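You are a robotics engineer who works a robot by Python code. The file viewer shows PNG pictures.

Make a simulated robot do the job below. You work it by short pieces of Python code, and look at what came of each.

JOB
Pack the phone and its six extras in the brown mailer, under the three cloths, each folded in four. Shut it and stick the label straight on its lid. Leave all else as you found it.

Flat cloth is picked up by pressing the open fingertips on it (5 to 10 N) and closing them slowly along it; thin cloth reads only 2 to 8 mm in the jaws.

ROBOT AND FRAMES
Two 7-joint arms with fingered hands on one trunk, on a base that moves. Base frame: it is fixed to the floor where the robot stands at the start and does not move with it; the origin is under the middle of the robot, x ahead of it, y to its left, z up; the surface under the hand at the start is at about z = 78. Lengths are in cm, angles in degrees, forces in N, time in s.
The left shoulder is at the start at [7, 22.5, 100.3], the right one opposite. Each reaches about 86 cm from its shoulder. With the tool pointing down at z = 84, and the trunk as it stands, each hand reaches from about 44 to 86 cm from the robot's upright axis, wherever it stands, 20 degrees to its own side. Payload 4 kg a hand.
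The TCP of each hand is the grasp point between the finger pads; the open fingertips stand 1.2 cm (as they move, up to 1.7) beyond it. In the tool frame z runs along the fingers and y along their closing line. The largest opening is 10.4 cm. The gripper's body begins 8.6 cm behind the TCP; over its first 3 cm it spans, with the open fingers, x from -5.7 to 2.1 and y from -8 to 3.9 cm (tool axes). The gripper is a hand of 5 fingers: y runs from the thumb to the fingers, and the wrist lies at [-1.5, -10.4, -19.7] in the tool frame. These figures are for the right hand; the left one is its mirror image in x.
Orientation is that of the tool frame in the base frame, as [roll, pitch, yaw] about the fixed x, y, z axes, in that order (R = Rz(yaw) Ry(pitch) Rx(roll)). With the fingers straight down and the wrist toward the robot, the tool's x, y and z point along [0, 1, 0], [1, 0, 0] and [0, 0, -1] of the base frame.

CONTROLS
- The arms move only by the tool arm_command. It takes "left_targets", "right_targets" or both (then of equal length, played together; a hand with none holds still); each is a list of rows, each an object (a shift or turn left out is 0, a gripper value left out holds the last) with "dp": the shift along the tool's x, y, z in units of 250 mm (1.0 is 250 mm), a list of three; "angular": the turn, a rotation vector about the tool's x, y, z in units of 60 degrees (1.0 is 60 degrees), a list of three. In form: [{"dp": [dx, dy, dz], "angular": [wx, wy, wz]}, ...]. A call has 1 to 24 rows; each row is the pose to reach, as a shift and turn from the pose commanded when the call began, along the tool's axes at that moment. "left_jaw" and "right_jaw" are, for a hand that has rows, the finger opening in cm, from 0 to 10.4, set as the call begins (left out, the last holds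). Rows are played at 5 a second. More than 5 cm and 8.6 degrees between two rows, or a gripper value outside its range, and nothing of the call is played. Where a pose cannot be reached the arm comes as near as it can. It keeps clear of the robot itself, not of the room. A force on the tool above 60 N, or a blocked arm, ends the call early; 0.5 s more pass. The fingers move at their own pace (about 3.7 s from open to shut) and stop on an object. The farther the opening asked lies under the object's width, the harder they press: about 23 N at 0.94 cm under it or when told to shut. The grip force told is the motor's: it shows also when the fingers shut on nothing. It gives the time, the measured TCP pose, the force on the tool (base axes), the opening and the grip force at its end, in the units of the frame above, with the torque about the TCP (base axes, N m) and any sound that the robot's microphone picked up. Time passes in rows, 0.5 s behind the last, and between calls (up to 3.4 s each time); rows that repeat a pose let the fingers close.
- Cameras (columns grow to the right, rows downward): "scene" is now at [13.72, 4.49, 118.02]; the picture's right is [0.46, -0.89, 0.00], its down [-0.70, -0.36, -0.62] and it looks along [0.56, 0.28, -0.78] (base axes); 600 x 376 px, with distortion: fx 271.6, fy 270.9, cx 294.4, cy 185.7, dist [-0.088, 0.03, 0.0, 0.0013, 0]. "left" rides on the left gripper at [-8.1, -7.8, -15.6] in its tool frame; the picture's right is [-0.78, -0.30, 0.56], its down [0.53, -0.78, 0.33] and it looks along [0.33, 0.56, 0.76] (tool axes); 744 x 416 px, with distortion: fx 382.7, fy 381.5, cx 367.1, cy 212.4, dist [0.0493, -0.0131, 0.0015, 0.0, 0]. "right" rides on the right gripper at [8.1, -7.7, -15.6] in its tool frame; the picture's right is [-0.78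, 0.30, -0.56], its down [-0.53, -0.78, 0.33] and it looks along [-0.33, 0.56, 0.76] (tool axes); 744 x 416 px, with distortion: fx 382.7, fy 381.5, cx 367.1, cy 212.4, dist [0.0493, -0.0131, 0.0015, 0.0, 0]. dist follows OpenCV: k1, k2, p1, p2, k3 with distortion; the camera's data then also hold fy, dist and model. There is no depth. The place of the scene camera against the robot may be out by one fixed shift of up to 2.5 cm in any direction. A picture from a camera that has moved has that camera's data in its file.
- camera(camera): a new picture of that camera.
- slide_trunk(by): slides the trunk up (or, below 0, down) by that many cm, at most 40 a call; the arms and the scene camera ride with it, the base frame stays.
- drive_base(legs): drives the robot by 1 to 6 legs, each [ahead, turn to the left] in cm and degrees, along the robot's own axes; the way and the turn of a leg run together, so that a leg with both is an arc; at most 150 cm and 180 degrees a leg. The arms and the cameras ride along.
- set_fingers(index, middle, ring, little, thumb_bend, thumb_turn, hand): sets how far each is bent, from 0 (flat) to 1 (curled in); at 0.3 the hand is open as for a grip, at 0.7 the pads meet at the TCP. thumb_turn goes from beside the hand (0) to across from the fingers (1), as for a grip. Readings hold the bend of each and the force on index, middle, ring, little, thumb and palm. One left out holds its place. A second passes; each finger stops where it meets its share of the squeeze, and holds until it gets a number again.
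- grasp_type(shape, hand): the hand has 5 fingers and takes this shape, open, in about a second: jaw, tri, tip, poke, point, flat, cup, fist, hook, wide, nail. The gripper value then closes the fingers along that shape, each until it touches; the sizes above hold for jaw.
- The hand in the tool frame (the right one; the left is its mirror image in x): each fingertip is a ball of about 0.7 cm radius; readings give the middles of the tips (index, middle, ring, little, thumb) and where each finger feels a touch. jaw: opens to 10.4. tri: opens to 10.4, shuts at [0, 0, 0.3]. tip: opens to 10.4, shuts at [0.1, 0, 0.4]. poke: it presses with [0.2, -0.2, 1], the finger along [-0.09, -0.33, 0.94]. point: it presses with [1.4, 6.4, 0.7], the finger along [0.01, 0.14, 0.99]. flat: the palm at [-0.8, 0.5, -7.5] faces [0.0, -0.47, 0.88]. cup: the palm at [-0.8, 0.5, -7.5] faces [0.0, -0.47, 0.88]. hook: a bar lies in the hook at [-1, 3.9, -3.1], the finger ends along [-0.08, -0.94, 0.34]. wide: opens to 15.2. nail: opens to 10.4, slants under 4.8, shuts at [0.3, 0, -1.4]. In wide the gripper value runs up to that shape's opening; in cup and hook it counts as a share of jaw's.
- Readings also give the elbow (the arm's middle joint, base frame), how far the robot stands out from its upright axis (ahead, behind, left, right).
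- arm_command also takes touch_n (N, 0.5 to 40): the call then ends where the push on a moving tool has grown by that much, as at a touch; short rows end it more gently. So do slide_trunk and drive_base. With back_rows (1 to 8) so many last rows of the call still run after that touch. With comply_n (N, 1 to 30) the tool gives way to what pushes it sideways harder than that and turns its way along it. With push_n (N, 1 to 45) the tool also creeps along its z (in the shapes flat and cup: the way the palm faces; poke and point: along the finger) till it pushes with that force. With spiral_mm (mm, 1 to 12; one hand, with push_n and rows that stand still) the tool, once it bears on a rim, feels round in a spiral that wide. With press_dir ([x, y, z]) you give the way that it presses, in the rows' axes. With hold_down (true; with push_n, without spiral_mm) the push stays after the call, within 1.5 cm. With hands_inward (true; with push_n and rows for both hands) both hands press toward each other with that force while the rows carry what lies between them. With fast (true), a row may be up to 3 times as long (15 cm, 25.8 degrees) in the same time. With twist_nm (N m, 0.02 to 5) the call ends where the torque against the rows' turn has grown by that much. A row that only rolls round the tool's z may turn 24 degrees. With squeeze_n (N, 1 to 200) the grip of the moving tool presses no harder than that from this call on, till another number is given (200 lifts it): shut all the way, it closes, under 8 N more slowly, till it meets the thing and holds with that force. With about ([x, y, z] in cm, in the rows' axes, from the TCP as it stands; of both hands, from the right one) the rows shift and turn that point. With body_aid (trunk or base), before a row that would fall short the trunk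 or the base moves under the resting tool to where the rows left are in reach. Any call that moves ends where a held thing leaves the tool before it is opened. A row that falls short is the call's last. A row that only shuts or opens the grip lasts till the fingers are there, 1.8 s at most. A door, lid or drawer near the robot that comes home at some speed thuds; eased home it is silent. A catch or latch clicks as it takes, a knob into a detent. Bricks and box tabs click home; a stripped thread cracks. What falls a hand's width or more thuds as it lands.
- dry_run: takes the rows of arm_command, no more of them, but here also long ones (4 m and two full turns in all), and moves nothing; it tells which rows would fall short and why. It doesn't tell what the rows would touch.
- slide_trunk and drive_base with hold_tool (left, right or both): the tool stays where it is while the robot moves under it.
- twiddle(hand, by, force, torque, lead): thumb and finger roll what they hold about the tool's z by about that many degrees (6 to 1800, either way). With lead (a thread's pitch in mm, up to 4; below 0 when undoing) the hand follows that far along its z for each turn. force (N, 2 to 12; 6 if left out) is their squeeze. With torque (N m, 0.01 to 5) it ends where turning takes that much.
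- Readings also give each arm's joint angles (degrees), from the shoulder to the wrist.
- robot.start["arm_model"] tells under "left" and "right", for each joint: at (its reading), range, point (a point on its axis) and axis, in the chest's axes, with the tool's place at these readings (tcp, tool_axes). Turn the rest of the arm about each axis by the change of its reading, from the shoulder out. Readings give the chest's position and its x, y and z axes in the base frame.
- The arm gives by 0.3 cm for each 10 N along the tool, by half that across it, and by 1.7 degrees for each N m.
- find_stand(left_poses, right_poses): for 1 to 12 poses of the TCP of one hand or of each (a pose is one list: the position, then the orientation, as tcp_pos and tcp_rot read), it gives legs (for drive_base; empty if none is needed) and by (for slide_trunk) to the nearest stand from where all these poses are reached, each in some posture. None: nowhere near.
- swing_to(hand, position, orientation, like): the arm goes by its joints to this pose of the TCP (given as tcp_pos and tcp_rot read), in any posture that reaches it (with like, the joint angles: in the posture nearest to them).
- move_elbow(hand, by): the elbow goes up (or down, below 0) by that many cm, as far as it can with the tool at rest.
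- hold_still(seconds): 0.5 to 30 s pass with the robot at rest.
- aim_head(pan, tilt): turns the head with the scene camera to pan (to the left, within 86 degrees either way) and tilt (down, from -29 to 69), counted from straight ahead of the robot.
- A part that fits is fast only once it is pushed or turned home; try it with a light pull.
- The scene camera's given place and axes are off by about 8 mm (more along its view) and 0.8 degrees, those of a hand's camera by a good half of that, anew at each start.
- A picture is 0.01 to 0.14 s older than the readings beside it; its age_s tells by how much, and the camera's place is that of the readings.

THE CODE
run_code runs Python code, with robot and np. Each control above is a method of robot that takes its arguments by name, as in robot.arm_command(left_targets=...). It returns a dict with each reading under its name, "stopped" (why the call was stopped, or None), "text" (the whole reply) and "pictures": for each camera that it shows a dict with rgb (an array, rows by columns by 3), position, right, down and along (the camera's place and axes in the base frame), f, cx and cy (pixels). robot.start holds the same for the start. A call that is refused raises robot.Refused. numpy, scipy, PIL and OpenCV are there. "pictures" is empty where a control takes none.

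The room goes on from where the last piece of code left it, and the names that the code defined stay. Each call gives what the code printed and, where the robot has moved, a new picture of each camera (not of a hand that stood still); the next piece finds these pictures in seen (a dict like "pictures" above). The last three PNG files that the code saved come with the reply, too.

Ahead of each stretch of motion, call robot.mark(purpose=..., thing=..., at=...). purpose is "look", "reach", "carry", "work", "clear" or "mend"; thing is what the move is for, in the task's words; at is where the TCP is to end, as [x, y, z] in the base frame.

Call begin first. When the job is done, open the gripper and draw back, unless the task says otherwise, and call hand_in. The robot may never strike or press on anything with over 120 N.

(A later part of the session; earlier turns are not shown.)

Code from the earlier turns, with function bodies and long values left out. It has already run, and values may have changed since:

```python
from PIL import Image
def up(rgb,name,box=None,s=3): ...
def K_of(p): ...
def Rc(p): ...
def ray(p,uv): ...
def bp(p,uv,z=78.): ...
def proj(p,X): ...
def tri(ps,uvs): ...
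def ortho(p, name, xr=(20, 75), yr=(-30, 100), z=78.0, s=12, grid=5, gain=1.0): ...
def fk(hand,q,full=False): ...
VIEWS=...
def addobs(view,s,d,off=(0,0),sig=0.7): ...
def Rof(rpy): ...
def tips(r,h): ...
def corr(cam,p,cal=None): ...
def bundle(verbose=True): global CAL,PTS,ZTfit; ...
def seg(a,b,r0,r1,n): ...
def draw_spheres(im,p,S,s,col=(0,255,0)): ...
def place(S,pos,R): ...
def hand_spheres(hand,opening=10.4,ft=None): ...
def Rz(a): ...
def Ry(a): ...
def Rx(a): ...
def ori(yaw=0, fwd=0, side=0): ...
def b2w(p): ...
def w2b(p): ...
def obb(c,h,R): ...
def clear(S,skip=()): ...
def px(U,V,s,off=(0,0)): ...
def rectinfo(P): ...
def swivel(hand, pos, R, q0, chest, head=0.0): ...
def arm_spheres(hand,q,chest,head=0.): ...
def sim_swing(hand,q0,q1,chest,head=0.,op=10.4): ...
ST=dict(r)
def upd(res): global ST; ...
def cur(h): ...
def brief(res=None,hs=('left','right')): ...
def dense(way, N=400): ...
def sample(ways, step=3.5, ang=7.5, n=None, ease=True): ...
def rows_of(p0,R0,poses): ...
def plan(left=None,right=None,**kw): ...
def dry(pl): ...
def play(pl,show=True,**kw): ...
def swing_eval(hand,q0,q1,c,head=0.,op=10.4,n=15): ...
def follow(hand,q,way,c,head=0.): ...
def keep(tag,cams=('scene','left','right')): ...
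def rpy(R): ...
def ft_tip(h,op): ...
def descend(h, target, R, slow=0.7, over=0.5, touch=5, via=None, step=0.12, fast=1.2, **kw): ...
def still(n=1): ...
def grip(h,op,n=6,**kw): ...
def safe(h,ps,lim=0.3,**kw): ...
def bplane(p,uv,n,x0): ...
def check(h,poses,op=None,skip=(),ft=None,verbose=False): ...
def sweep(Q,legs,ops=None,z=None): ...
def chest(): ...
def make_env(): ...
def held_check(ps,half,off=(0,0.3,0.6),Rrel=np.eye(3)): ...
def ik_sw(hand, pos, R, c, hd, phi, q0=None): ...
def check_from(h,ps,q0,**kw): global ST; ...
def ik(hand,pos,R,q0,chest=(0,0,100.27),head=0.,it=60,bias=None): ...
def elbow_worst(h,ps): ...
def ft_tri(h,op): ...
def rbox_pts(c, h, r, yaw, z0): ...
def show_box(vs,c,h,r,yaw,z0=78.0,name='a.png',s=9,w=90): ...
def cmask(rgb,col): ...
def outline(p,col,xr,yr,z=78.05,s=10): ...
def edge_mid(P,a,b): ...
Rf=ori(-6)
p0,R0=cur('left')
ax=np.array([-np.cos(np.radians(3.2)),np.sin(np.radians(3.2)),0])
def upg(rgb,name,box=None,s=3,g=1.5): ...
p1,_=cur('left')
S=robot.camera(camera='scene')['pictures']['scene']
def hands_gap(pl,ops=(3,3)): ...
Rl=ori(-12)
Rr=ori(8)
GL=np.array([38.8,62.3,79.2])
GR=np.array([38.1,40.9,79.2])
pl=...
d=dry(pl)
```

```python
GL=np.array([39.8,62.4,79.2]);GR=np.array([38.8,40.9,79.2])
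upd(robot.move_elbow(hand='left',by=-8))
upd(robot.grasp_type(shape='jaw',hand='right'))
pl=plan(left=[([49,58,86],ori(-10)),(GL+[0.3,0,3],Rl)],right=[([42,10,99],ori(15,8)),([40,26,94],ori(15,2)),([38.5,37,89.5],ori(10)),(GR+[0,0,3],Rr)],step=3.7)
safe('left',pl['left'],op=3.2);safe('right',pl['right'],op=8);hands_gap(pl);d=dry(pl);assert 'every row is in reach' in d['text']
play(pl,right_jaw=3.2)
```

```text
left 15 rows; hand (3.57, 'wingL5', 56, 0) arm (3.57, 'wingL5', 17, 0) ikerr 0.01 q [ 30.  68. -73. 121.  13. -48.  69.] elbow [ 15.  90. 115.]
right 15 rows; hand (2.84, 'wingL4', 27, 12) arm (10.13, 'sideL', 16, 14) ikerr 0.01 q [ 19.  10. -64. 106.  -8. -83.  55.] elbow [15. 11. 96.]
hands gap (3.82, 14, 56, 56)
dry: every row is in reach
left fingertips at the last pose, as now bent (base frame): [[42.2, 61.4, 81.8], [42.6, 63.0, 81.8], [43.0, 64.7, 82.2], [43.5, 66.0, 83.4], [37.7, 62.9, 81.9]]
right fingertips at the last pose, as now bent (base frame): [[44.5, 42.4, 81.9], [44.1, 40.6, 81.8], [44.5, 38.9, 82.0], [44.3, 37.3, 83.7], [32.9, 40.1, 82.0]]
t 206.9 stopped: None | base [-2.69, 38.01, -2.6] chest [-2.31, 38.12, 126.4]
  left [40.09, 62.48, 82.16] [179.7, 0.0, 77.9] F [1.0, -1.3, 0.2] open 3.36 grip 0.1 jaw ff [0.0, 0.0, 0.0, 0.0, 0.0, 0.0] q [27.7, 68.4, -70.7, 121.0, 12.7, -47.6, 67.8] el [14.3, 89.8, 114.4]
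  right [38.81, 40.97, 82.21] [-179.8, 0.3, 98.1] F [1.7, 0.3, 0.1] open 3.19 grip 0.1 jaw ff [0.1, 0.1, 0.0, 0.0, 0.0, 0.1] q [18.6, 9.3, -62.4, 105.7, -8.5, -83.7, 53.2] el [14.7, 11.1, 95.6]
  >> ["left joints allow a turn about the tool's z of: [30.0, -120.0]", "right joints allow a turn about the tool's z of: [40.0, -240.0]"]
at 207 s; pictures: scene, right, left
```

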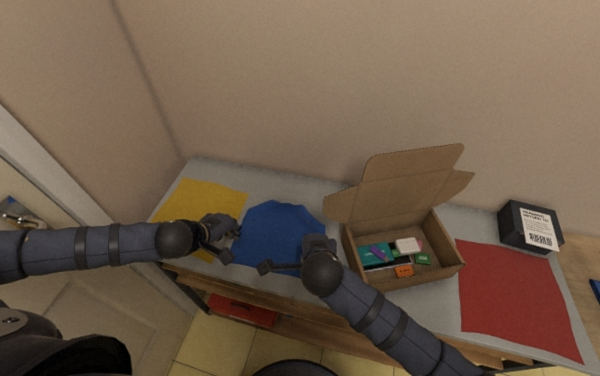

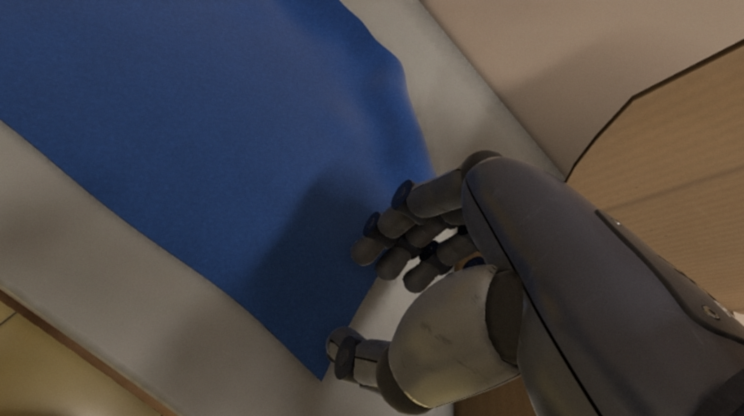

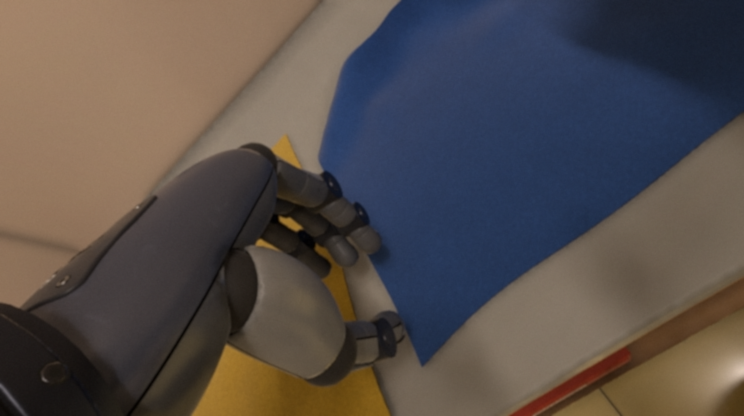

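```python
keep('24')
cl=bp(corr(*VIEWS['L24']),(422,366),78.05);cr=bp(corr(*VIEWS['R24']),(321,381),78.05);print(cl,cr)
print(tips(ST,'left')[[0,1,4]]-cur('left')[0],tips(ST,'right')[[0,1,4]]-cur('right')[0])
def set_by_thumb(h,pt,R,z=79.3):
    t=np.array(ST[h+'_fingertips'])[4];g=np.r_[pt[:2],0]-R@t;g[2]=z;return g
GL=set_by_thumb('left',cl+[0.55,-1.15,0],Rl);GR=set_by_thumb('right',cr+[0.6,1.15,0],Rr);print(GL,GR)
def both(n=1): return dict(left_targets=still(n),right_targets=still(n))
pl={'left':[(GL+[0,0,z],Rl) for z in (1.8,.7,.15,0)],'right':[(GR+[0,0,z],Rr) for z in (1.8,.7,.15,0)]}
play(pl,show=False)
r=upd(robot.arm_command(**both(7),push_n=8));brief(r)
r=upd(robot.arm_command(**both(10),push_n=8,left_jaw=0,right_jaw=0,squeeze_n=7.5));brief(r)
```

```text
[36.48 63.9  78.05] [35.59 39.01 78.05]
[[ 2.08 -1.09 -0.39]
 [ 2.45  0.61 -0.42]
 [-2.37  0.49 -0.31]] [[ 2.2   0.95 -0.43]
 [ 2.47 -0.69 -0.44]
 [-2.34 -0.37 -0.31]]
[39.41 62.27 79.3 ] [38.53 40.52 79.3 ]
t 209.9 stopped: None | base [-2.68, 38.01, -2.6] chest [-2.42, 38.09, 126.4]
  left [39.59, 62.16, 79.1] [179.8, -0.2, 77.8] F [1.7, -0.2, 6.8] open 3.0 grip 1.3 jaw ff [0.0, 0.0, 0.0, 0.0, 0.0, 0.1] q [24.6, 65.3, -71.1, 116.9, 8.1, -46.0, 69.5] el [14.3, 89.0, 112.6]
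  right [38.57, 40.58, 79.18] [179.5, -0.4, 98.1] F [0.7, 1.0, 6.7] open 2.93 grip 2.7 jaw ff [0.0, 0.0, 0.1, 0.1, 0.0, 0.1] q [16.4, 10.6, -62.9, 102.3, -10.4, -77.5, 55.0] el [13.4, 10.5, 95.2]
  >> ['left_mean force: [0.9, -0.08, 6.24]', 'right_mean force: [0.18, 0.07, 6.63]', "left joints allow a turn about the tool's z of: [30.0, -90.0]", "right joints allow a turn about the tool's z of: [40.0, -230.0]"]
t 212.4 stopped: None | base [-2.69, 38.01, -2.6] chest [-2.43, 38.07, 126.4]
  left [39.49, 62.14, 79.01] [179.9, -0.1, 77.8] F [0.9, -0.4, 7.8] open 1.46 grip 7.4 jaw ff [0.0, 0.1, 0.0, 0.0, 0.1, 0.0] q [24.6, 65.2, -71.1, 116.8, 8.1, -45.9, 69.5] el [14.3, 89.0, 112.5]
  right [38.64, 40.65, 79.1] [179.1, -0.5, 98.1] F [1.1, 1.0, 8.9] open 1.2 grip 8.0 jaw ff [0.0, 0.0, 0.1, 0.1, 0.1, 0.1] q [16.3, 10.6, -62.9, 102.2, -10.9, -76.9, 55.2] el [13.4, 10.5, 95.2]
  >> ['left_mean force: [1.09, -0.17, 7.67]', 'right_mean force: [1.14, 0.93, 7.5]', "left joints allow a turn about the tool's z of: [30.0, -90.0]", "right joints allow a turn about the tool's z of: [40.0, -230.0]"]
at 212 s; pictures: scene, right, left
```

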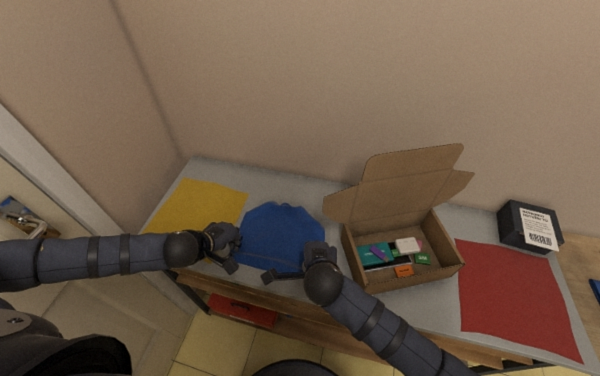

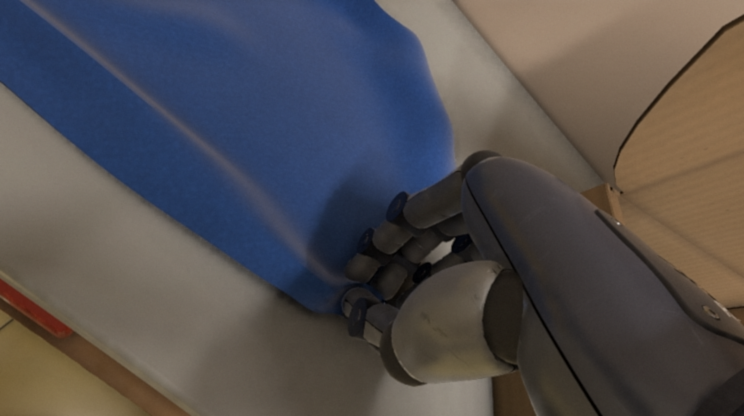

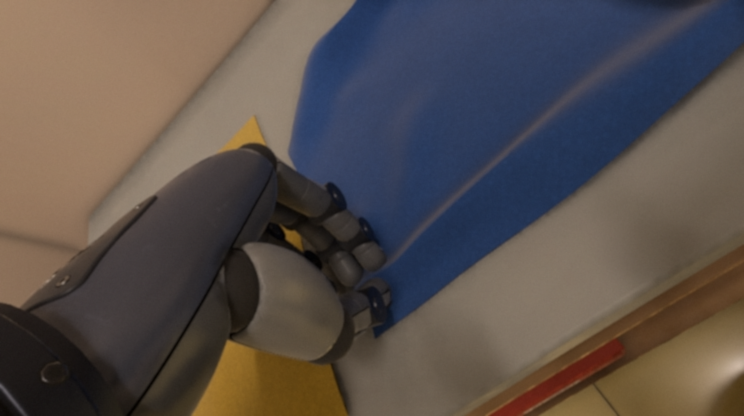

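```python
r=upd(robot.arm_command(**both(5),push_n=6,left_jaw=0,right_jaw=0,squeeze_n=16));brief(r)
```

```text
t 214.3 stopped: None | base [-2.69, 38.01, -2.6] chest [-2.44, 38.11, 126.4]
  left [39.44, 62.17, 79.14] [-180.0, -0.2, 77.9] F [1.3, 0.3, 6.1] open 0.5 grip 16.0 jaw ff [0.0, 0.0, 0.0, 0.1, 0.0, 0.0] q [24.6, 65.3, -71.1, 117.1, 8.3, -46.2, 69.4] el [14.3, 89.0, 112.6]
  right [38.58, 40.69, 79.16] [179.2, -0.4, 98.2] F [1.1, 1.7, 6.8] open 0.67 grip 16.0 jaw ff [0.0, 0.1, 0.0, 0.1, 0.0, 0.1] q [16.3, 10.5, -62.9, 102.3, -10.7, -77.2, 55.1] el [13.4, 10.5, 95.2]
  >> ['left_mean force: [0.82, 0.2, 6.94]', 'right_mean force: [1.82, 1.54, 6.68]', "left joints allow a turn about the tool's z of: [30.0, -90.0]", "right joints allow a turn about the tool's z of: [40.0, -230.0]"]
at 214 s; pictures: scene, right, left
```

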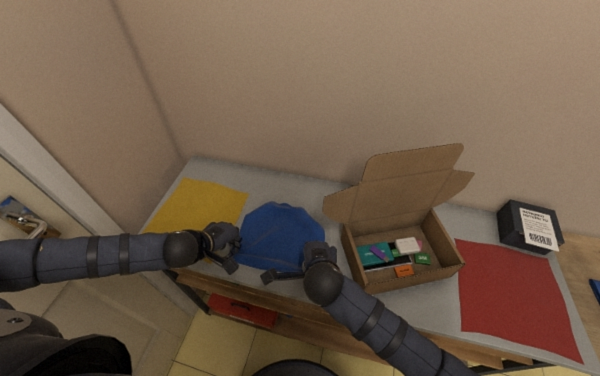

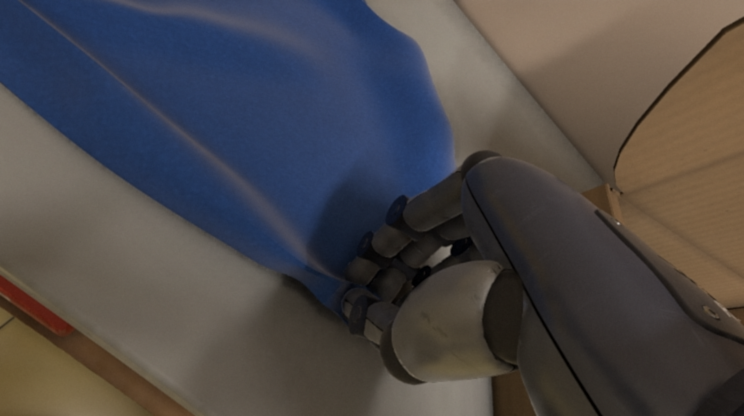

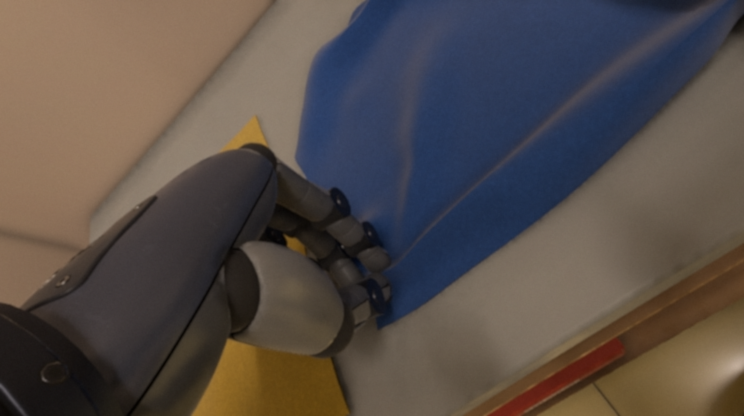

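```python
robot.mark(purpose="work",thing="blue cloth, first fold",at=[38.5,63.4,95])
pL,_=cur('left');pR,_=cur('right')
def two(ways,step=2.2,**kw):
    # ways: list of (shift, inward) for both hands from pL,pR
    e=(pL-pR)/np.linalg.norm(pL-pR)
    return plan(left=[(pL+np.array(w[0])-e*w[1],Rl if len(w)<3 else w[2]) for w in ways],right=[(pR+np.array(w[0])+e*w[1],Rr if len(w)<3 else w[3]) for w in ways],step=step,**kw)
pl=two([([0,0.2,2],.2),([-.6,1,9],.25),([-1,1.5,16],.25)])
safe('left',pl['left'],op=.5);safe('right',pl['right'],op=.5);hands_gap(pl,(.5,.5));d=dry(pl);assert 'every row is in reach' in d['text']
play(pl)
```

```text
left 9 rows; hand (20.37, 'wingL5', 16, 1) arm (1.52, 'wallL', 5, 8) ikerr 0.01 q [ 38.  82. -64. 138.  34. -56.  61.] elbow [ 12.  92. 122.]
right 9 rows; hand (3.88, 'sideL', 41, 0) arm (8.86, 'sideL', 16, 0) ikerr 0.01 q [  26.    1.  -59.  119.   -6. -107.   47.] elbow [19. 16. 97.]
hands gap (3.18, 2, 56, 56)
dry: every row is in reach
left fingertips at the last pose, as now bent (base frame): [[39.2, 62.6, 94.5], [39.3, 64.4, 94.6], [39.4, 66.1, 94.9], [39.9, 67.5, 96.1], [37.9, 63.4, 94.8]]
right fingertips at the last pose, as now bent (base frame): [[38.6, 42.9, 94.4], [38.7, 41.3, 94.4], [38.7, 39.7, 94.7], [39.2, 38.2, 95.9], [37.2, 42.4, 94.7]]
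t 216.5 stopped: None | base [-2.69, 38.01, -2.6] chest [-2.33, 38.12, 126.38]
  left [38.43, 63.51, 94.84] [-179.9, -0.1, 78.4] F [-0.4, -0.1, -2.3] open 0.29 grip 15.8 jaw ff [0.0, 0.1, 0.0, 0.0, 0.0, 0.1] q [35.6, 81.7, -61.9, 138.4, 33.0, -56.8, 61.6] el [12.0, 92.3, 121.6]
  right [37.72, 42.32, 94.79] [-179.3, 0.0, 97.7] F [0.4, 1.2, 0.0] open 0.67 grip 15.8 jaw ff [0.0, 0.0, 0.0, 0.1, 0.0, 0.1] q [25.0, 0.9, -58.2, 118.5, -5.6, -106.6, 47.0] el [18.5, 15.7, 96.9]
  >> ["left joints allow a turn about the tool's z of: [230.0, -60.0]", "right joints allow a turn about the tool's z of: [10.0, -250.0]"]
at 217 s; pictures: scene, right, left
```

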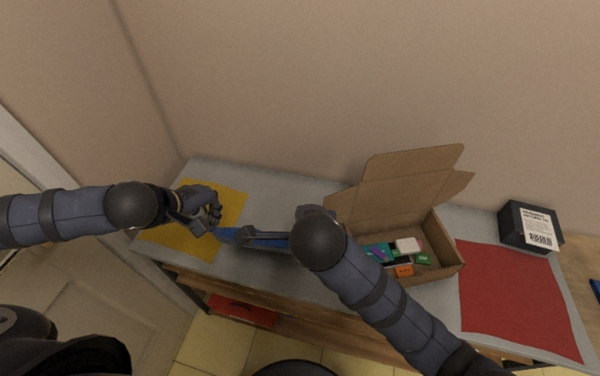

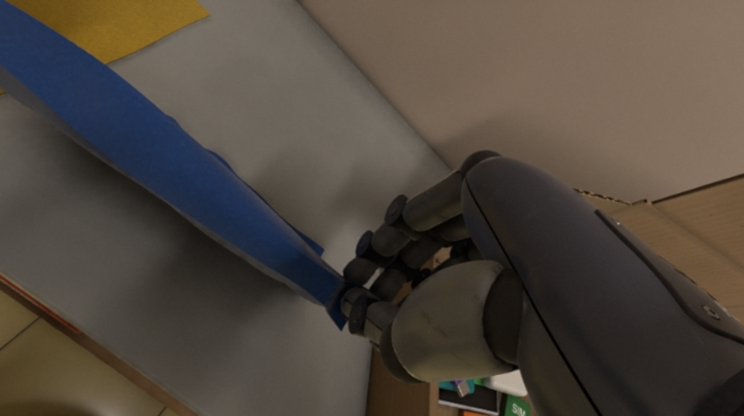

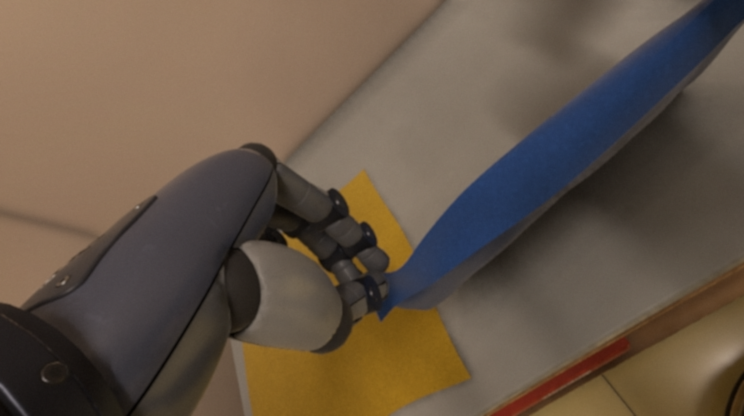

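```python
keep('25')
print(bp(corr(*VIEWS['R25']),[(323,251),(215,154),(170,117)],78.1))
pl=two([([-2.2,1.5,13.5],.25),([-3,1.5,11],.25)],step=1.6)
safe('left',pl['left'],op=.5);safe('right',pl['right'],op=.5);d=dry(pl);assert 'every row is in reach' in d['text']
play(pl)
```

```text
[[47.42 40.59 78.1 ]
 [48.27 53.92 78.1 ]
 [48.34 58.57 78.1 ]]
left 5 rows; hand (21.84, 'wingL5', 18, 0) arm (1.52, 'wallL', 5, 0) ikerr 0.02 q [ 29.  80. -66. 137.  20. -53.  68.] elbow [ 12.  92. 120.]
right 5 rows; hand (4.9, 'wingL5', 35, 0) arm (13.87, 'wingL5', 16, 0) ikerr 0.01 q [  20.    5.  -63.  118.  -10. -100.   51.] elbow [15. 14. 96.]
dry: every row is in reach
left fingertips at the last pose, as now bent (base frame): [[37.3, 62.6, 89.8], [37.2, 64.3, 89.9], [37.3, 66.0, 90.2], [37.8, 67.5, 91.4], [36.1, 63.4, 90.1]]
right fingertips at the last pose, as now bent (base frame): [[36.5, 43.2, 89.8], [36.6, 41.5, 89.8], [36.4, 39.8, 90.1], [37.0, 38.3, 91.3], [35.1, 42.5, 90.0]]
t 217.9 stopped: None | base [-2.68, 38.01, -2.6] chest [-2.33, 38.12, 126.42]
  left [36.38, 63.41, 90.15] [179.9, 0.3, 77.8] F [0.5, -0.9, 0.6] open 0.29 grip 16.1 jaw ff [0.1, 0.0, 0.1, 0.0, 0.0, 0.0] q [28.3, 80.6, -66.0, 136.7, 20.0, -52.0, 67.8] el [11.5, 92.2, 120.5]
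  right [35.62, 42.44, 90.07] [179.9, 0.1, 97.8] F [0.4, 0.5, 0.0] open 0.67 grip 15.6 jaw ff [0.1, 0.1, 0.1, 0.0, 0.1, 0.0] q [20.1, 4.9, -63.3, 117.4, -9.7, -99.8, 51.4] el [15.7, 13.6, 95.7]
  >> ["left joints allow a turn about the tool's z of: [30.0, -100.0]", "right joints allow a turn about the tool's z of: [30.0, -250.0]"]
at 218 s; pictures: scene, right, left
```

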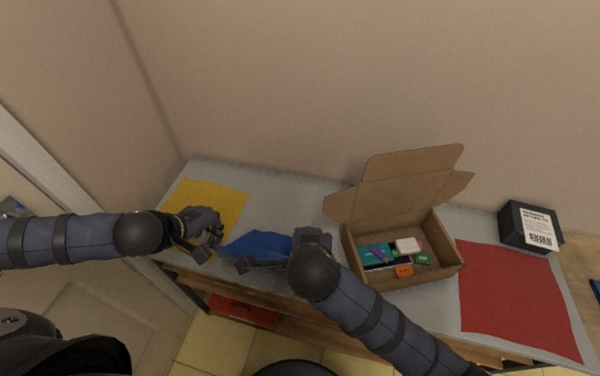

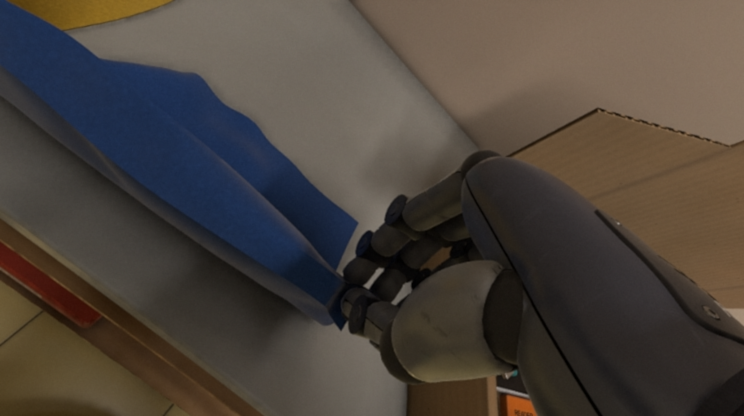

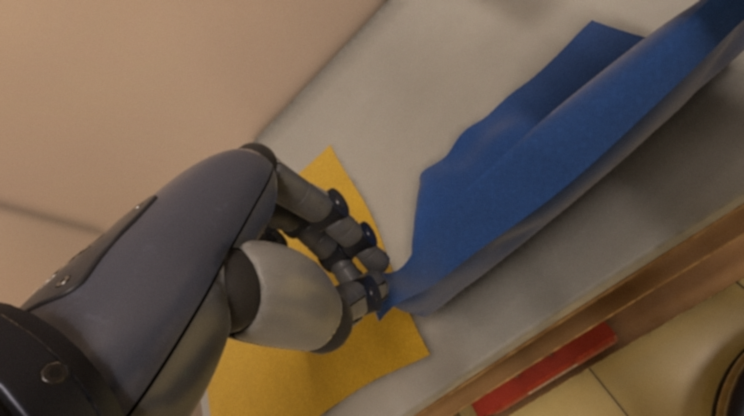

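```python
keep('26')
pl=two([([-1.5,1.8,17],.25),([2,2.3,23],.25),([7,2.6,26],.25)],step=2.6)
safe('left',pl['left'],op=.5);safe('right',pl['right'],op=.5);hands_gap(pl,(.5,.5));d=dry(pl);assert 'every row is in reach' in d['text']
play(pl)
```

```text
left 9 rows; hand (21.0, 'wall', 35, 8) arm (1.29, 'wallL', 5, 3) ikerr 0.02 q [ 52.  75. -51. 128.  59. -69.  43.] elbow [ 16.  91. 121.]
right 9 rows; hand (4.54, 'wingL5', 39, 6) arm (11.71, 'lid', 16, 8) ikerr 0.01 q [  32.  -19.  -38.  108.  -13. -112.   24.] elbow [ 22.  26. 101.]
hands gap (3.26, 5, 56, 56)
dry: every row is in reach
left fingertips at the last pose, as now bent (base frame): [[47.4, 63.7, 104.7], [47.3, 65.4, 104.8], [47.4, 67.1, 105.1], [47.9, 68.6, 106.3], [46.2, 64.5, 105.0]]
right fingertips at the last pose, as now bent (base frame): [[46.4, 44.3, 104.9], [46.6, 42.6, 104.9], [46.4, 41.0, 105.2], [46.9, 39.4, 106.4], [45.0, 43.6, 105.1]]
t 220.3 stopped: None | base [-2.69, 38.01, -2.6] chest [-2.36, 38.13, 126.37]
  left [46.52, 64.48, 105.13] [-179.8, 0.0, 77.9] F [-0.8, -0.2, -1.5] open 0.29 grip 16.0 jaw ff [0.0, 0.0, 0.1, 0.0, 0.0, 0.0] q [54.4, 75.0, -53.5, 127.5, 59.8, -68.8, 43.2] el [16.2, 91.2, 121.5]
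  right [45.5, 43.55, 105.2] [-180.0, 0.1, 98.3] F [0.5, 1.4, 0.0] open 0.67 grip 16.3 jaw ff [0.1, 0.0, 0.0, 0.1, 0.0, 0.1] q [52.6, 0.1, -57.1, 108.4, 18.3, -110.5, 55.2] el [30.4, 15.5, 107.2]
  >> ["left joints allow a turn about the tool's z of: [210.0, -120.0]", "right joints allow a turn about the tool's z of: [10.0, -220.0]"]
at 220 s; pictures: scene, right, left
```

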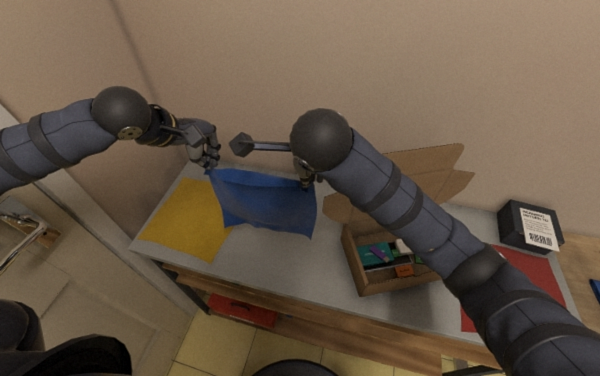

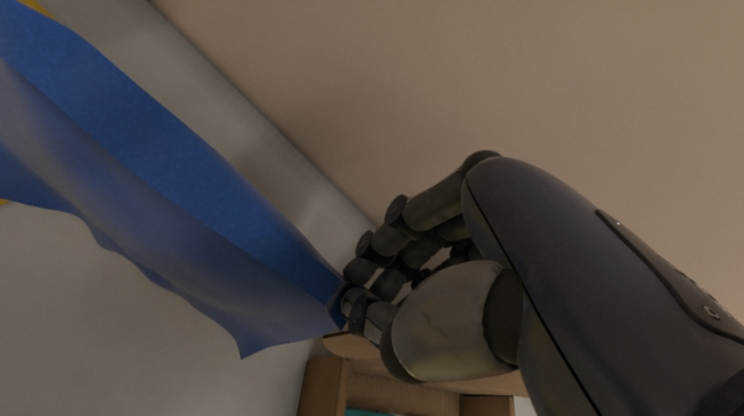

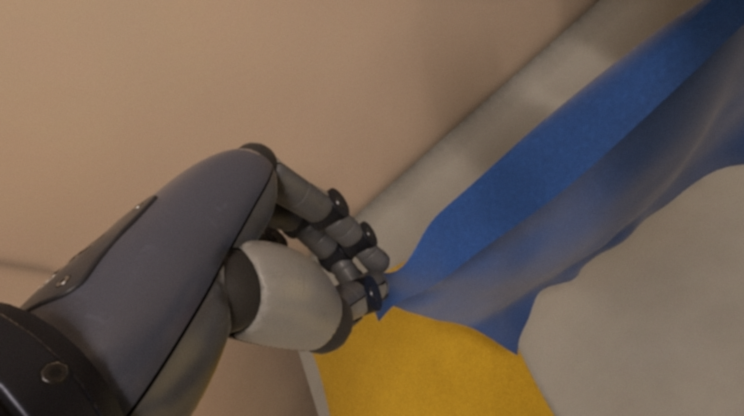

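```python
keep('27')
upg(seen['scene']['rgb'],'a.png',box=(180,130,340,260),s=9,g=1.9)
print(tri([corr(*VIEWS['S27']),corr(*VIEWS['L27'])],[(224,227),(517,353)]),tri([corr(*VIEWS['S27']),corr(*VIEWS['R27'])],[(311,240),(242,359)]))
```

```text
(array([43.5 , 64.52, 84.88]), [0.058831966642980016, 0.05883196664298005]) (array([44.5 , 41.61, 83.59]), [0.034666808609975404, 0.03466680860997317])
at 220 s; pictures: a.png
```

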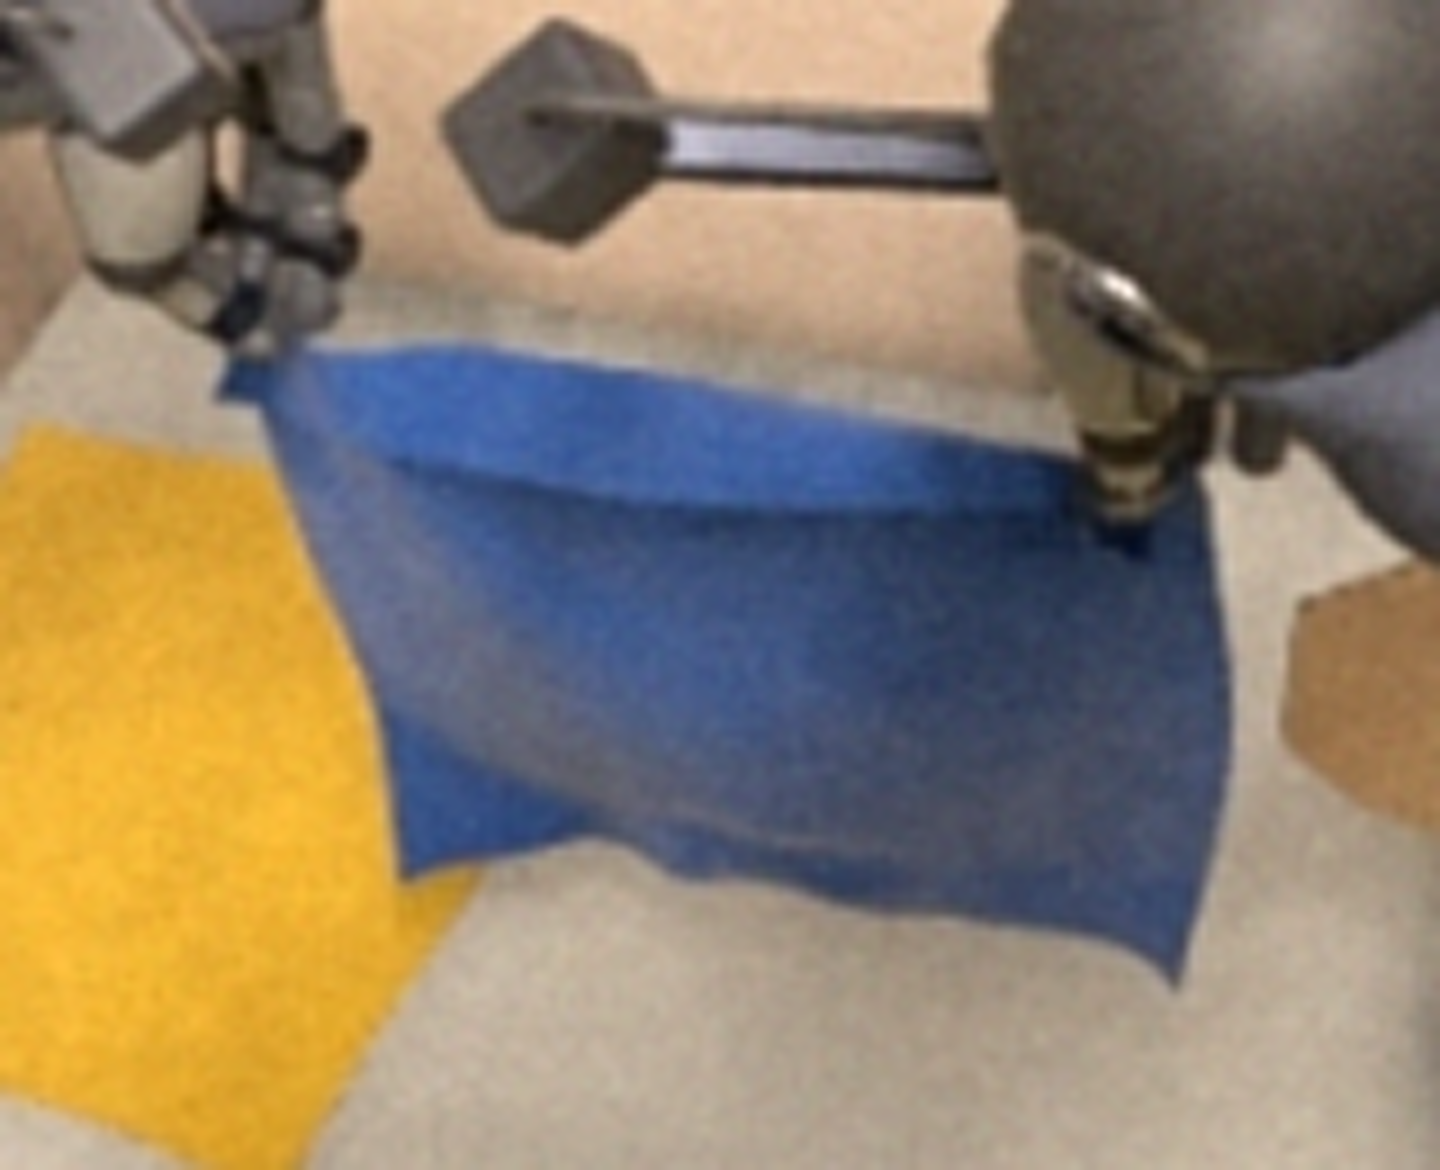

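```python
def pairpose(mid,half,ang): 
    e=Rz(ang)@[0,1,0];return np.array(mid,float)+e*half,np.array(mid,float)-e*half
half=np.linalg.norm(cur('left')[0]-cur('right')[0])/2;print(half)
W=[([41,54.6,104.5],-4,ori(-12,-4),ori(8,4)),([35.6,55.2,102.3],-4.7,ori(-12,-8),ori(8,6))]
pl=plan(left=[(pairpose(w[0],half,w[1])[0],w[2]) for w in W],right=[(pairpose(w[0],half,w[1])[1],w[3]) for w in W],step=2.5)
W2=[([38,55,99.3],-4.7,ori(-12,-6),ori(8,10)),([42,54.7,95],-4.7,ori(-12,-2),ori(8,16)),([45.3,54.4,91.2],-4.7,ori(-12,0),ori(8,20))]
pl2=sample({'left':[pl['left'][-1]]+[(pairpose(w[0],half,w[1])[0],w[2]) for w in W2],'right':[pl['right'][-1]]+[(pairpose(w[0],half,w[1])[1],w[3]) for w in W2]},step=1.7)
pl={h:pl[h]+pl2[h] for h in pl}
safe('left',pl['left'],op=.5);safe('right',pl['right'],op=.5);hands_gap(pl,(.5,.5));d=dry(pl);assert 'every row is in reach' in d['text']
play(pl)
```

```text
10.477478227130804
left 16 rows; hand (20.79, 'wingL5', 56, 15) arm (1.05, 'wallL', 5, 5) ikerr 0.02 q [ 40.  72. -64. 121.  38. -52.  51.] elbow [ 16.  91. 118.]
right 16 rows; hand (-0.44, 'wingL5', 43, 15) arm (9.23, 'wingL5', 16, 15) ikerr 0.02 q [  62.   11. -102.  109.    1.  -88.   96.] elbow [ 32.  10. 111.]
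Traceback (most recent call last):
  File "code89", line 10, in <module>
    safe('left',pl['left'],op=.5);safe('right',pl['right'],op=.5);hands_gap(pl,(.5,.5));d=dry(pl);assert 'every row is in reach' in d['text']
                                  ~~~~^^^^^^^^^^^^^^^^^^^^^^^^^^^
  File "code20", line 3, in safe
    a,b,e=check(h,ps,**kw); assert a>lim and b>lim and e<0.3,'unsafe'
                                   ^^^^^^^^^^^^^^^^^^^^^^^^^
AssertionError: unsafe
at 220 s; pictures: none, as the robot has not moved
```

```python
def pairplan(W,step,start=None,**kw):
    st=start or {h:cur(h) for h in ('left','right')}
    return sample({'left':[st['left']]+[(pairpose(w[0],half,w[1])[0],w[2]) for w in W],'right':[st['right']]+[(pairpose(w[0],half,w[1])[1],w[3]) for w in W]},step=step,**kw)
def cat(a,b): return {h:a[h]+b[h] for h in a}
def last(a): return {h:a[h][-1] for h in a}
W=[([41,55.3,104.5],-4,ori(-12,-4),ori(8,4)),([35.7,56.4,102.3],-4.7,ori(-12,-8),ori(8,6))]
W2=[([38,56.2,99.3],-4.7,ori(-12,-6),ori(8,10)),([42,55.9,95],-4.7,ori(-12,-2),ori(7,17)),([45.1,55.7,91.2],-4.7,ori(-12,0),ori(5,22))]
pl=pairplan(W,2.5);pl=cat(pl,pairplan(W2,1.7,last(pl)))
safe('left',pl['left'],op=.5);safe('right',pl['right'],op=.5);hands_gap(pl,(.5,.5));d=dry(pl);assert 'every row is in reach' in d['text']
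play(pl)
```

```text
left 16 rows; hand (20.46, 'handle', 0, 15) arm (1.01, 'wallL', 5, 5) ikerr 0.02 q [ 40.  74. -64. 120.  39. -49.  50.] elbow [ 15.  91. 119.]
right 16 rows; hand (0.54, 'wingL5', 43, 15) arm (10.14, 'wingL5', 16, 15) ikerr 0.02 q [  61.    7. -103.  106.   -1.  -93.   99.] elbow [ 32.  12. 110.]
hands gap (3.32, 0, 56, 56)
dry: every row is in reach
left fingertips at the last pose, as now bent (base frame): [[46.8, 65.4, 90.8], [46.8, 67.1, 90.9], [46.8, 68.7, 91.2], [47.3, 70.3, 92.4], [45.6, 66.1, 91.1]]
right fingertips at the last pose, as now bent (base frame): [[45.3, 46.0, 91.3], [45.3, 44.3, 91.3], [45.0, 42.6, 91.4], [44.9, 41.0, 92.6], [43.8, 45.4, 90.9]]
t 227.1 stopped: None | base [-2.69, 38.01, -2.6] chest [-2.32, 38.12, 126.4]
  left [45.98, 66.13, 91.19] [-179.9, -0.2, 77.9] F [-0.1, -0.3, 0.7] open 0.29 grip 15.7 jaw ff [0.0, 0.1, 0.0, 0.0, 0.0, 0.0] q [39.0, 74.0, -63.1, 120.4, 39.0, -49.8, 49.6] el [14.8, 91.0, 118.6]
  right [44.32, 45.32, 91.19] [157.9, 0.0, 94.8] F [0.9, 0.6, -0.7] open 0.67 grip 16.0 jaw ff [0.1, 0.0, 0.1, 0.0, 0.0, 0.1] q [56.3, 7.5, -98.7, 106.1, -4.6, -92.5, 94.0] el [30.6, 11.6, 107.9]
  >> ["left joints allow a turn about the tool's z of: [210.0, -130.0]", "right joints allow a turn about the tool's z of: [40.0, -110.0]"]
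at 227 s; pictures: scene, right, left
```

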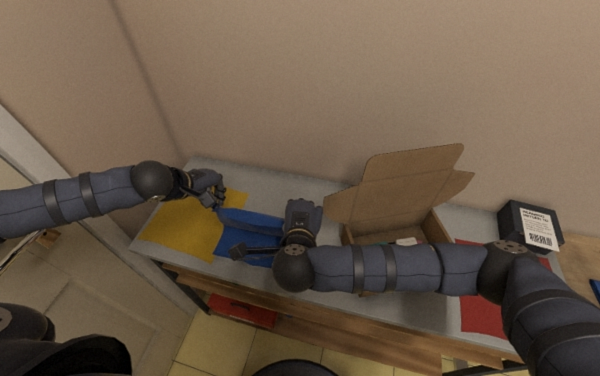

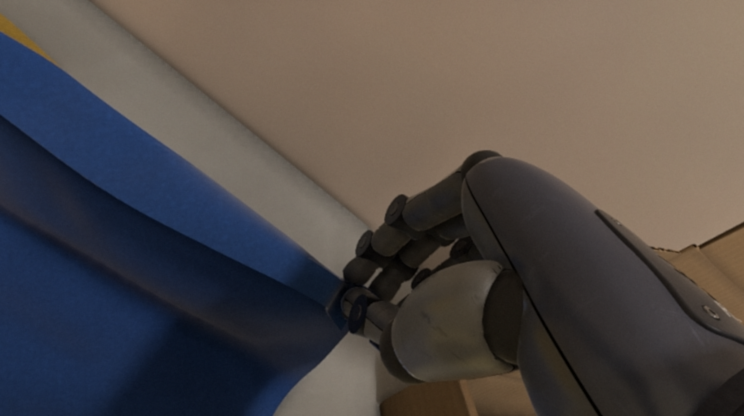

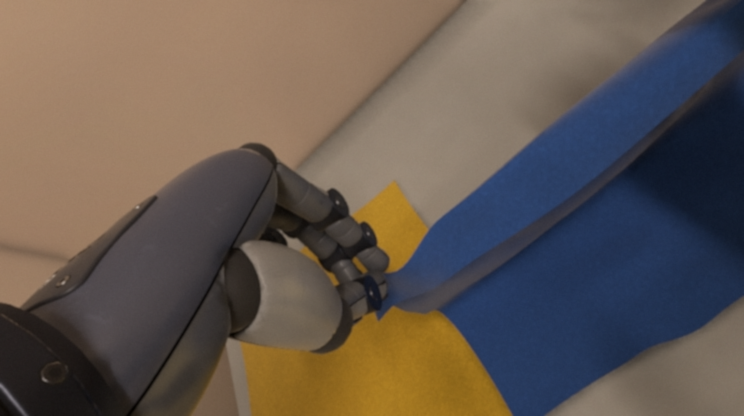

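```python
keep('28')
ortho(corr(*VIEWS['S28']),'a.png',xr=(28,56),yr=(38,76),z=78.1,s=30,grid=2,gain=1.9)
ortho(corr(*VIEWS['L28']),'b.png',xr=(28,56),yr=(38,76),z=78.1,s=30,grid=2,gain=1.6)
```

```text
at 227 s; pictures: a.png, b.png
```

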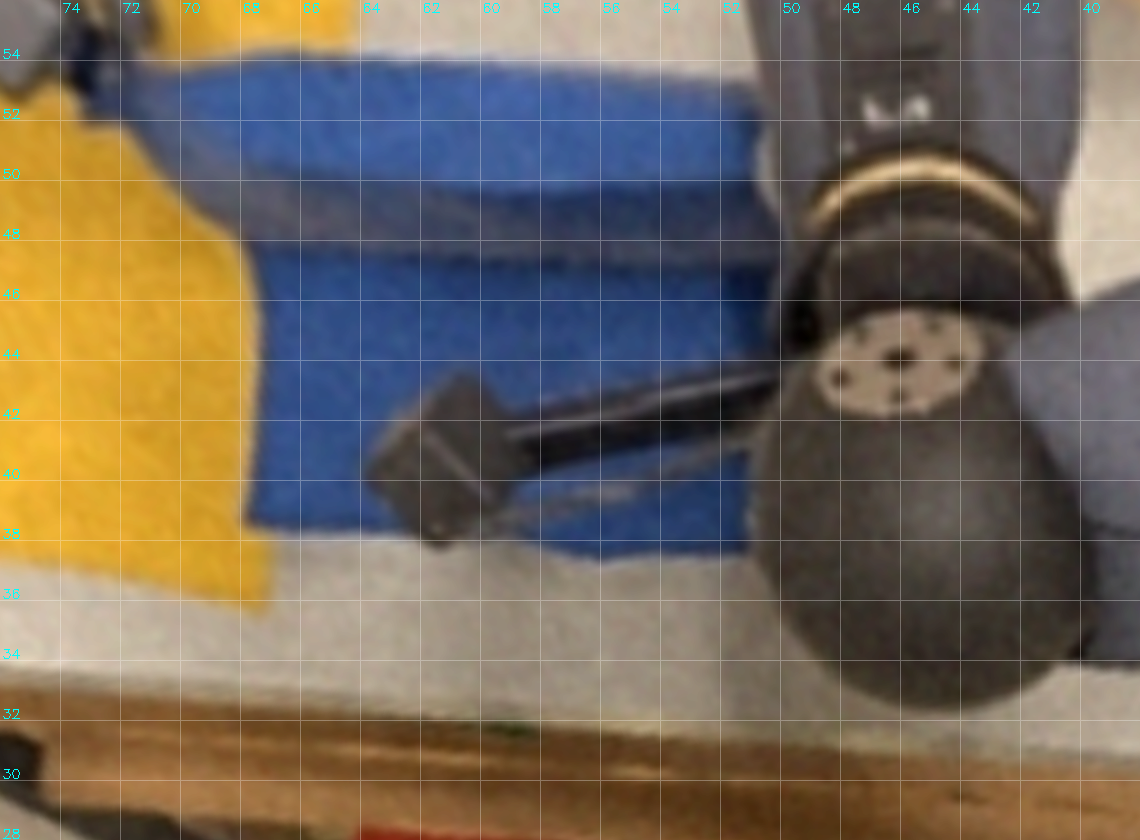

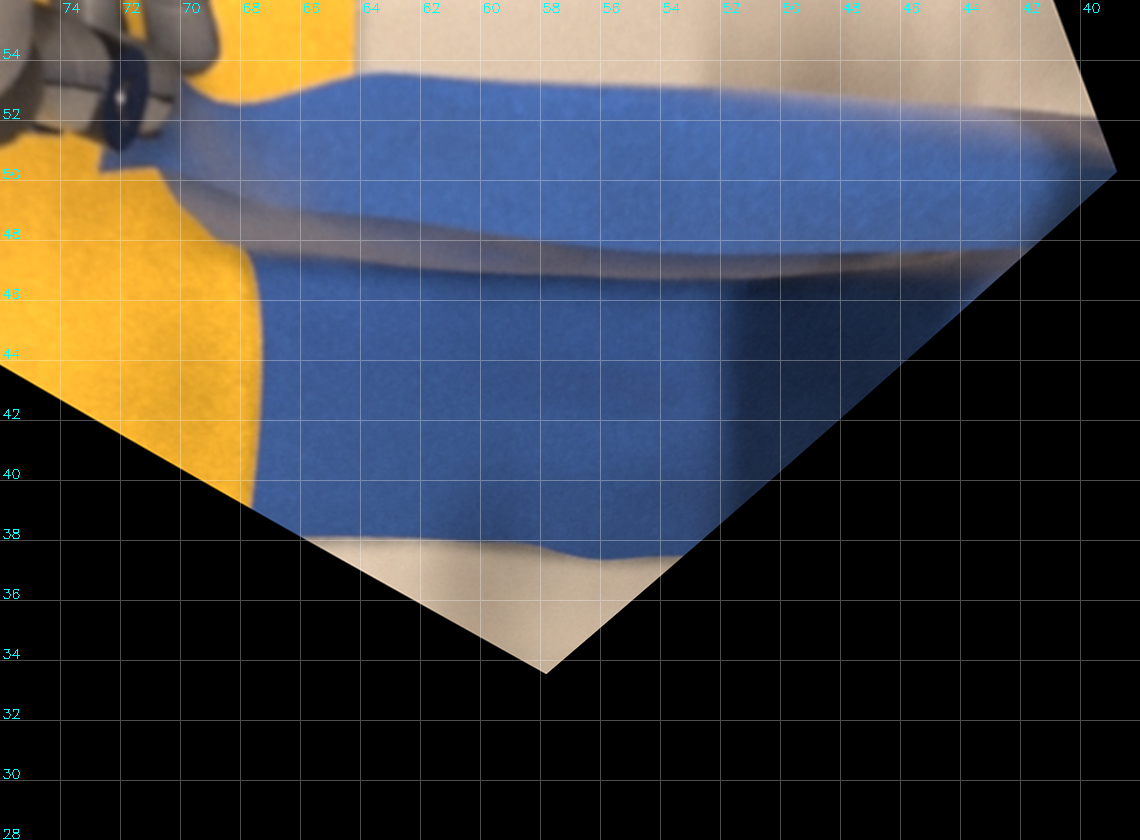

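```python
W=[([45.4,55.7,87],-4.2,ori(-12,12),ori(5,22)),([44.6,55.7,83.8],-4,ori(-12,20),ori(6,22)),([42.3,55.8,81.3],-3.7,ori(-12,20),ori(7,20)),([40.3,55.9,80.2],-3.5,ori(-12,18),ori(8,18))]
pl=pairplan(W,1.4)
safe('left',pl['left'],op=.5);safe('right',pl['right'],op=.5,lim=0.1);hands_gap(pl,(.5,.5));d=dry(pl);assert 'every row is in reach' in d['text']
play(pl)
```

```text
left 11 rows; hand (17.4, 'handle', 0, 5) arm (2.54, 'wallL', 5, 1) ikerr 0.02 q [  3.  70. -56. 114. -31. -34.  98.] elbow [  9.  91. 114.]
right 11 rows; hand (0.29, 'wingL5', 43, 2) arm (9.62, 'wingL5', 16, 2) ikerr 0.02 q [  47.    7. -107.   97.  -11.  -84.  100.] elbow [ 27.  12. 104.]
hands gap (4.47, 4, 56, 56)
dry: every row is in reach
left fingertips at the last pose, as now bent (base frame): [[41.8, 65.5, 80.1], [41.8, 67.3, 80.1], [41.7, 68.9, 80.3], [41.9, 70.5, 81.5], [40.6, 66.3, 80.0]]
right fingertips at the last pose, as now bent (base frame): [[40.5, 46.2, 80.2], [40.7, 44.5, 80.2], [40.4, 42.8, 80.4], [40.6, 41.2, 81.6], [39.1, 45.5, 80.0]]
t 230.2 stopped: None | base [-2.68, 38.01, -2.6] chest [-2.32, 38.12, 126.39]
  left [40.88, 66.36, 80.22] [161.8, 0.2, 78.2] F [2.3, 0.1, 0.4] open 0.29 grip 16.6 jaw ff [0.0, 0.0, 0.0, 0.0, 0.0, 0.0] q [2.7, 70.0, -55.4, 114.4, -32.0, -33.9, 98.2] el [9.0, 90.5, 113.6]
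  right [39.58, 45.45, 80.2] [162.1, -0.1, 98.0] F [2.5, 0.7, 0.0] open 0.67 grip 16.0 jaw ff [0.0, 0.1, 0.1, 0.0, 0.0, 0.0] q [46.9, 7.3, -106.5, 97.3, -11.8, -83.8, 100.1] el [27.1, 11.8, 103.5]
  >> ["left joints allow a turn about the tool's z of: [290.0, -150.0]", "right joints allow a turn about the tool's z of: [60.0, -110.0]"]
at 230 s; pictures: scene, right, left
```

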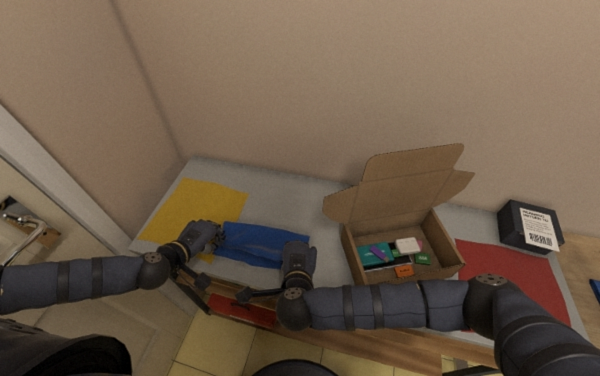

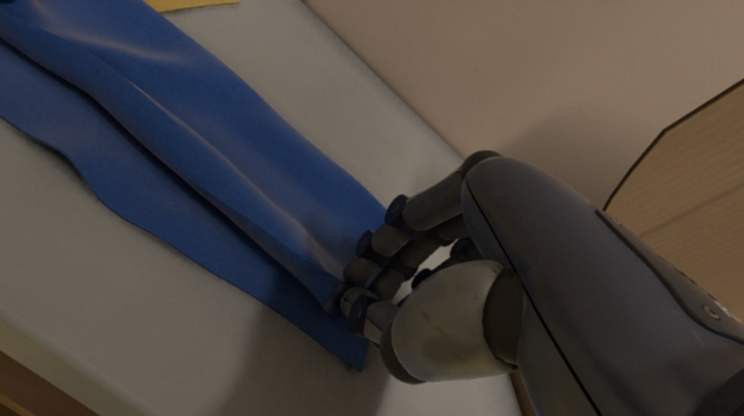

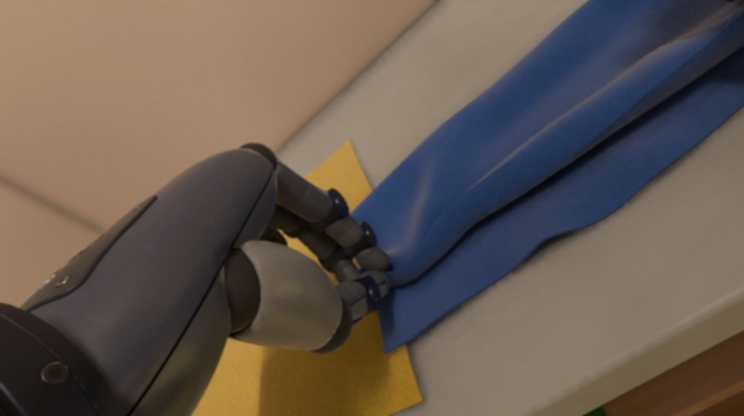

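```python
keep('29')
upg(seen['left']['rgb'],'a.png',box=(300,0,744,380),s=3.2,g=1.9)
upg(seen['right']['rgb'],'b.png',box=(0,0,444,400),s=3.2,g=2.3)
a=ortho(corr(*VIEWS['S29']),None,xr=(32,56),yr=(38,72),z=78.5,s=26,grid=2,gain=1.9);b=ortho(corr(*VIEWS['L29']),None,xr=(32,56),yr=(38,72),z=78.5,s=26,grid=2,gain=1.7)
c_=ortho(corr(*VIEWS['R29']),None,xr=(32,56),yr=(38,72),z=78.5,s=26,grid=2,gain=2.2)
Image.fromarray(np.vstack([np.hstack([a,b]),np.hstack([c_,c_*0])])).save('c.png')
```

```text
at 230 s; pictures: a.png, b.png, c.png
```

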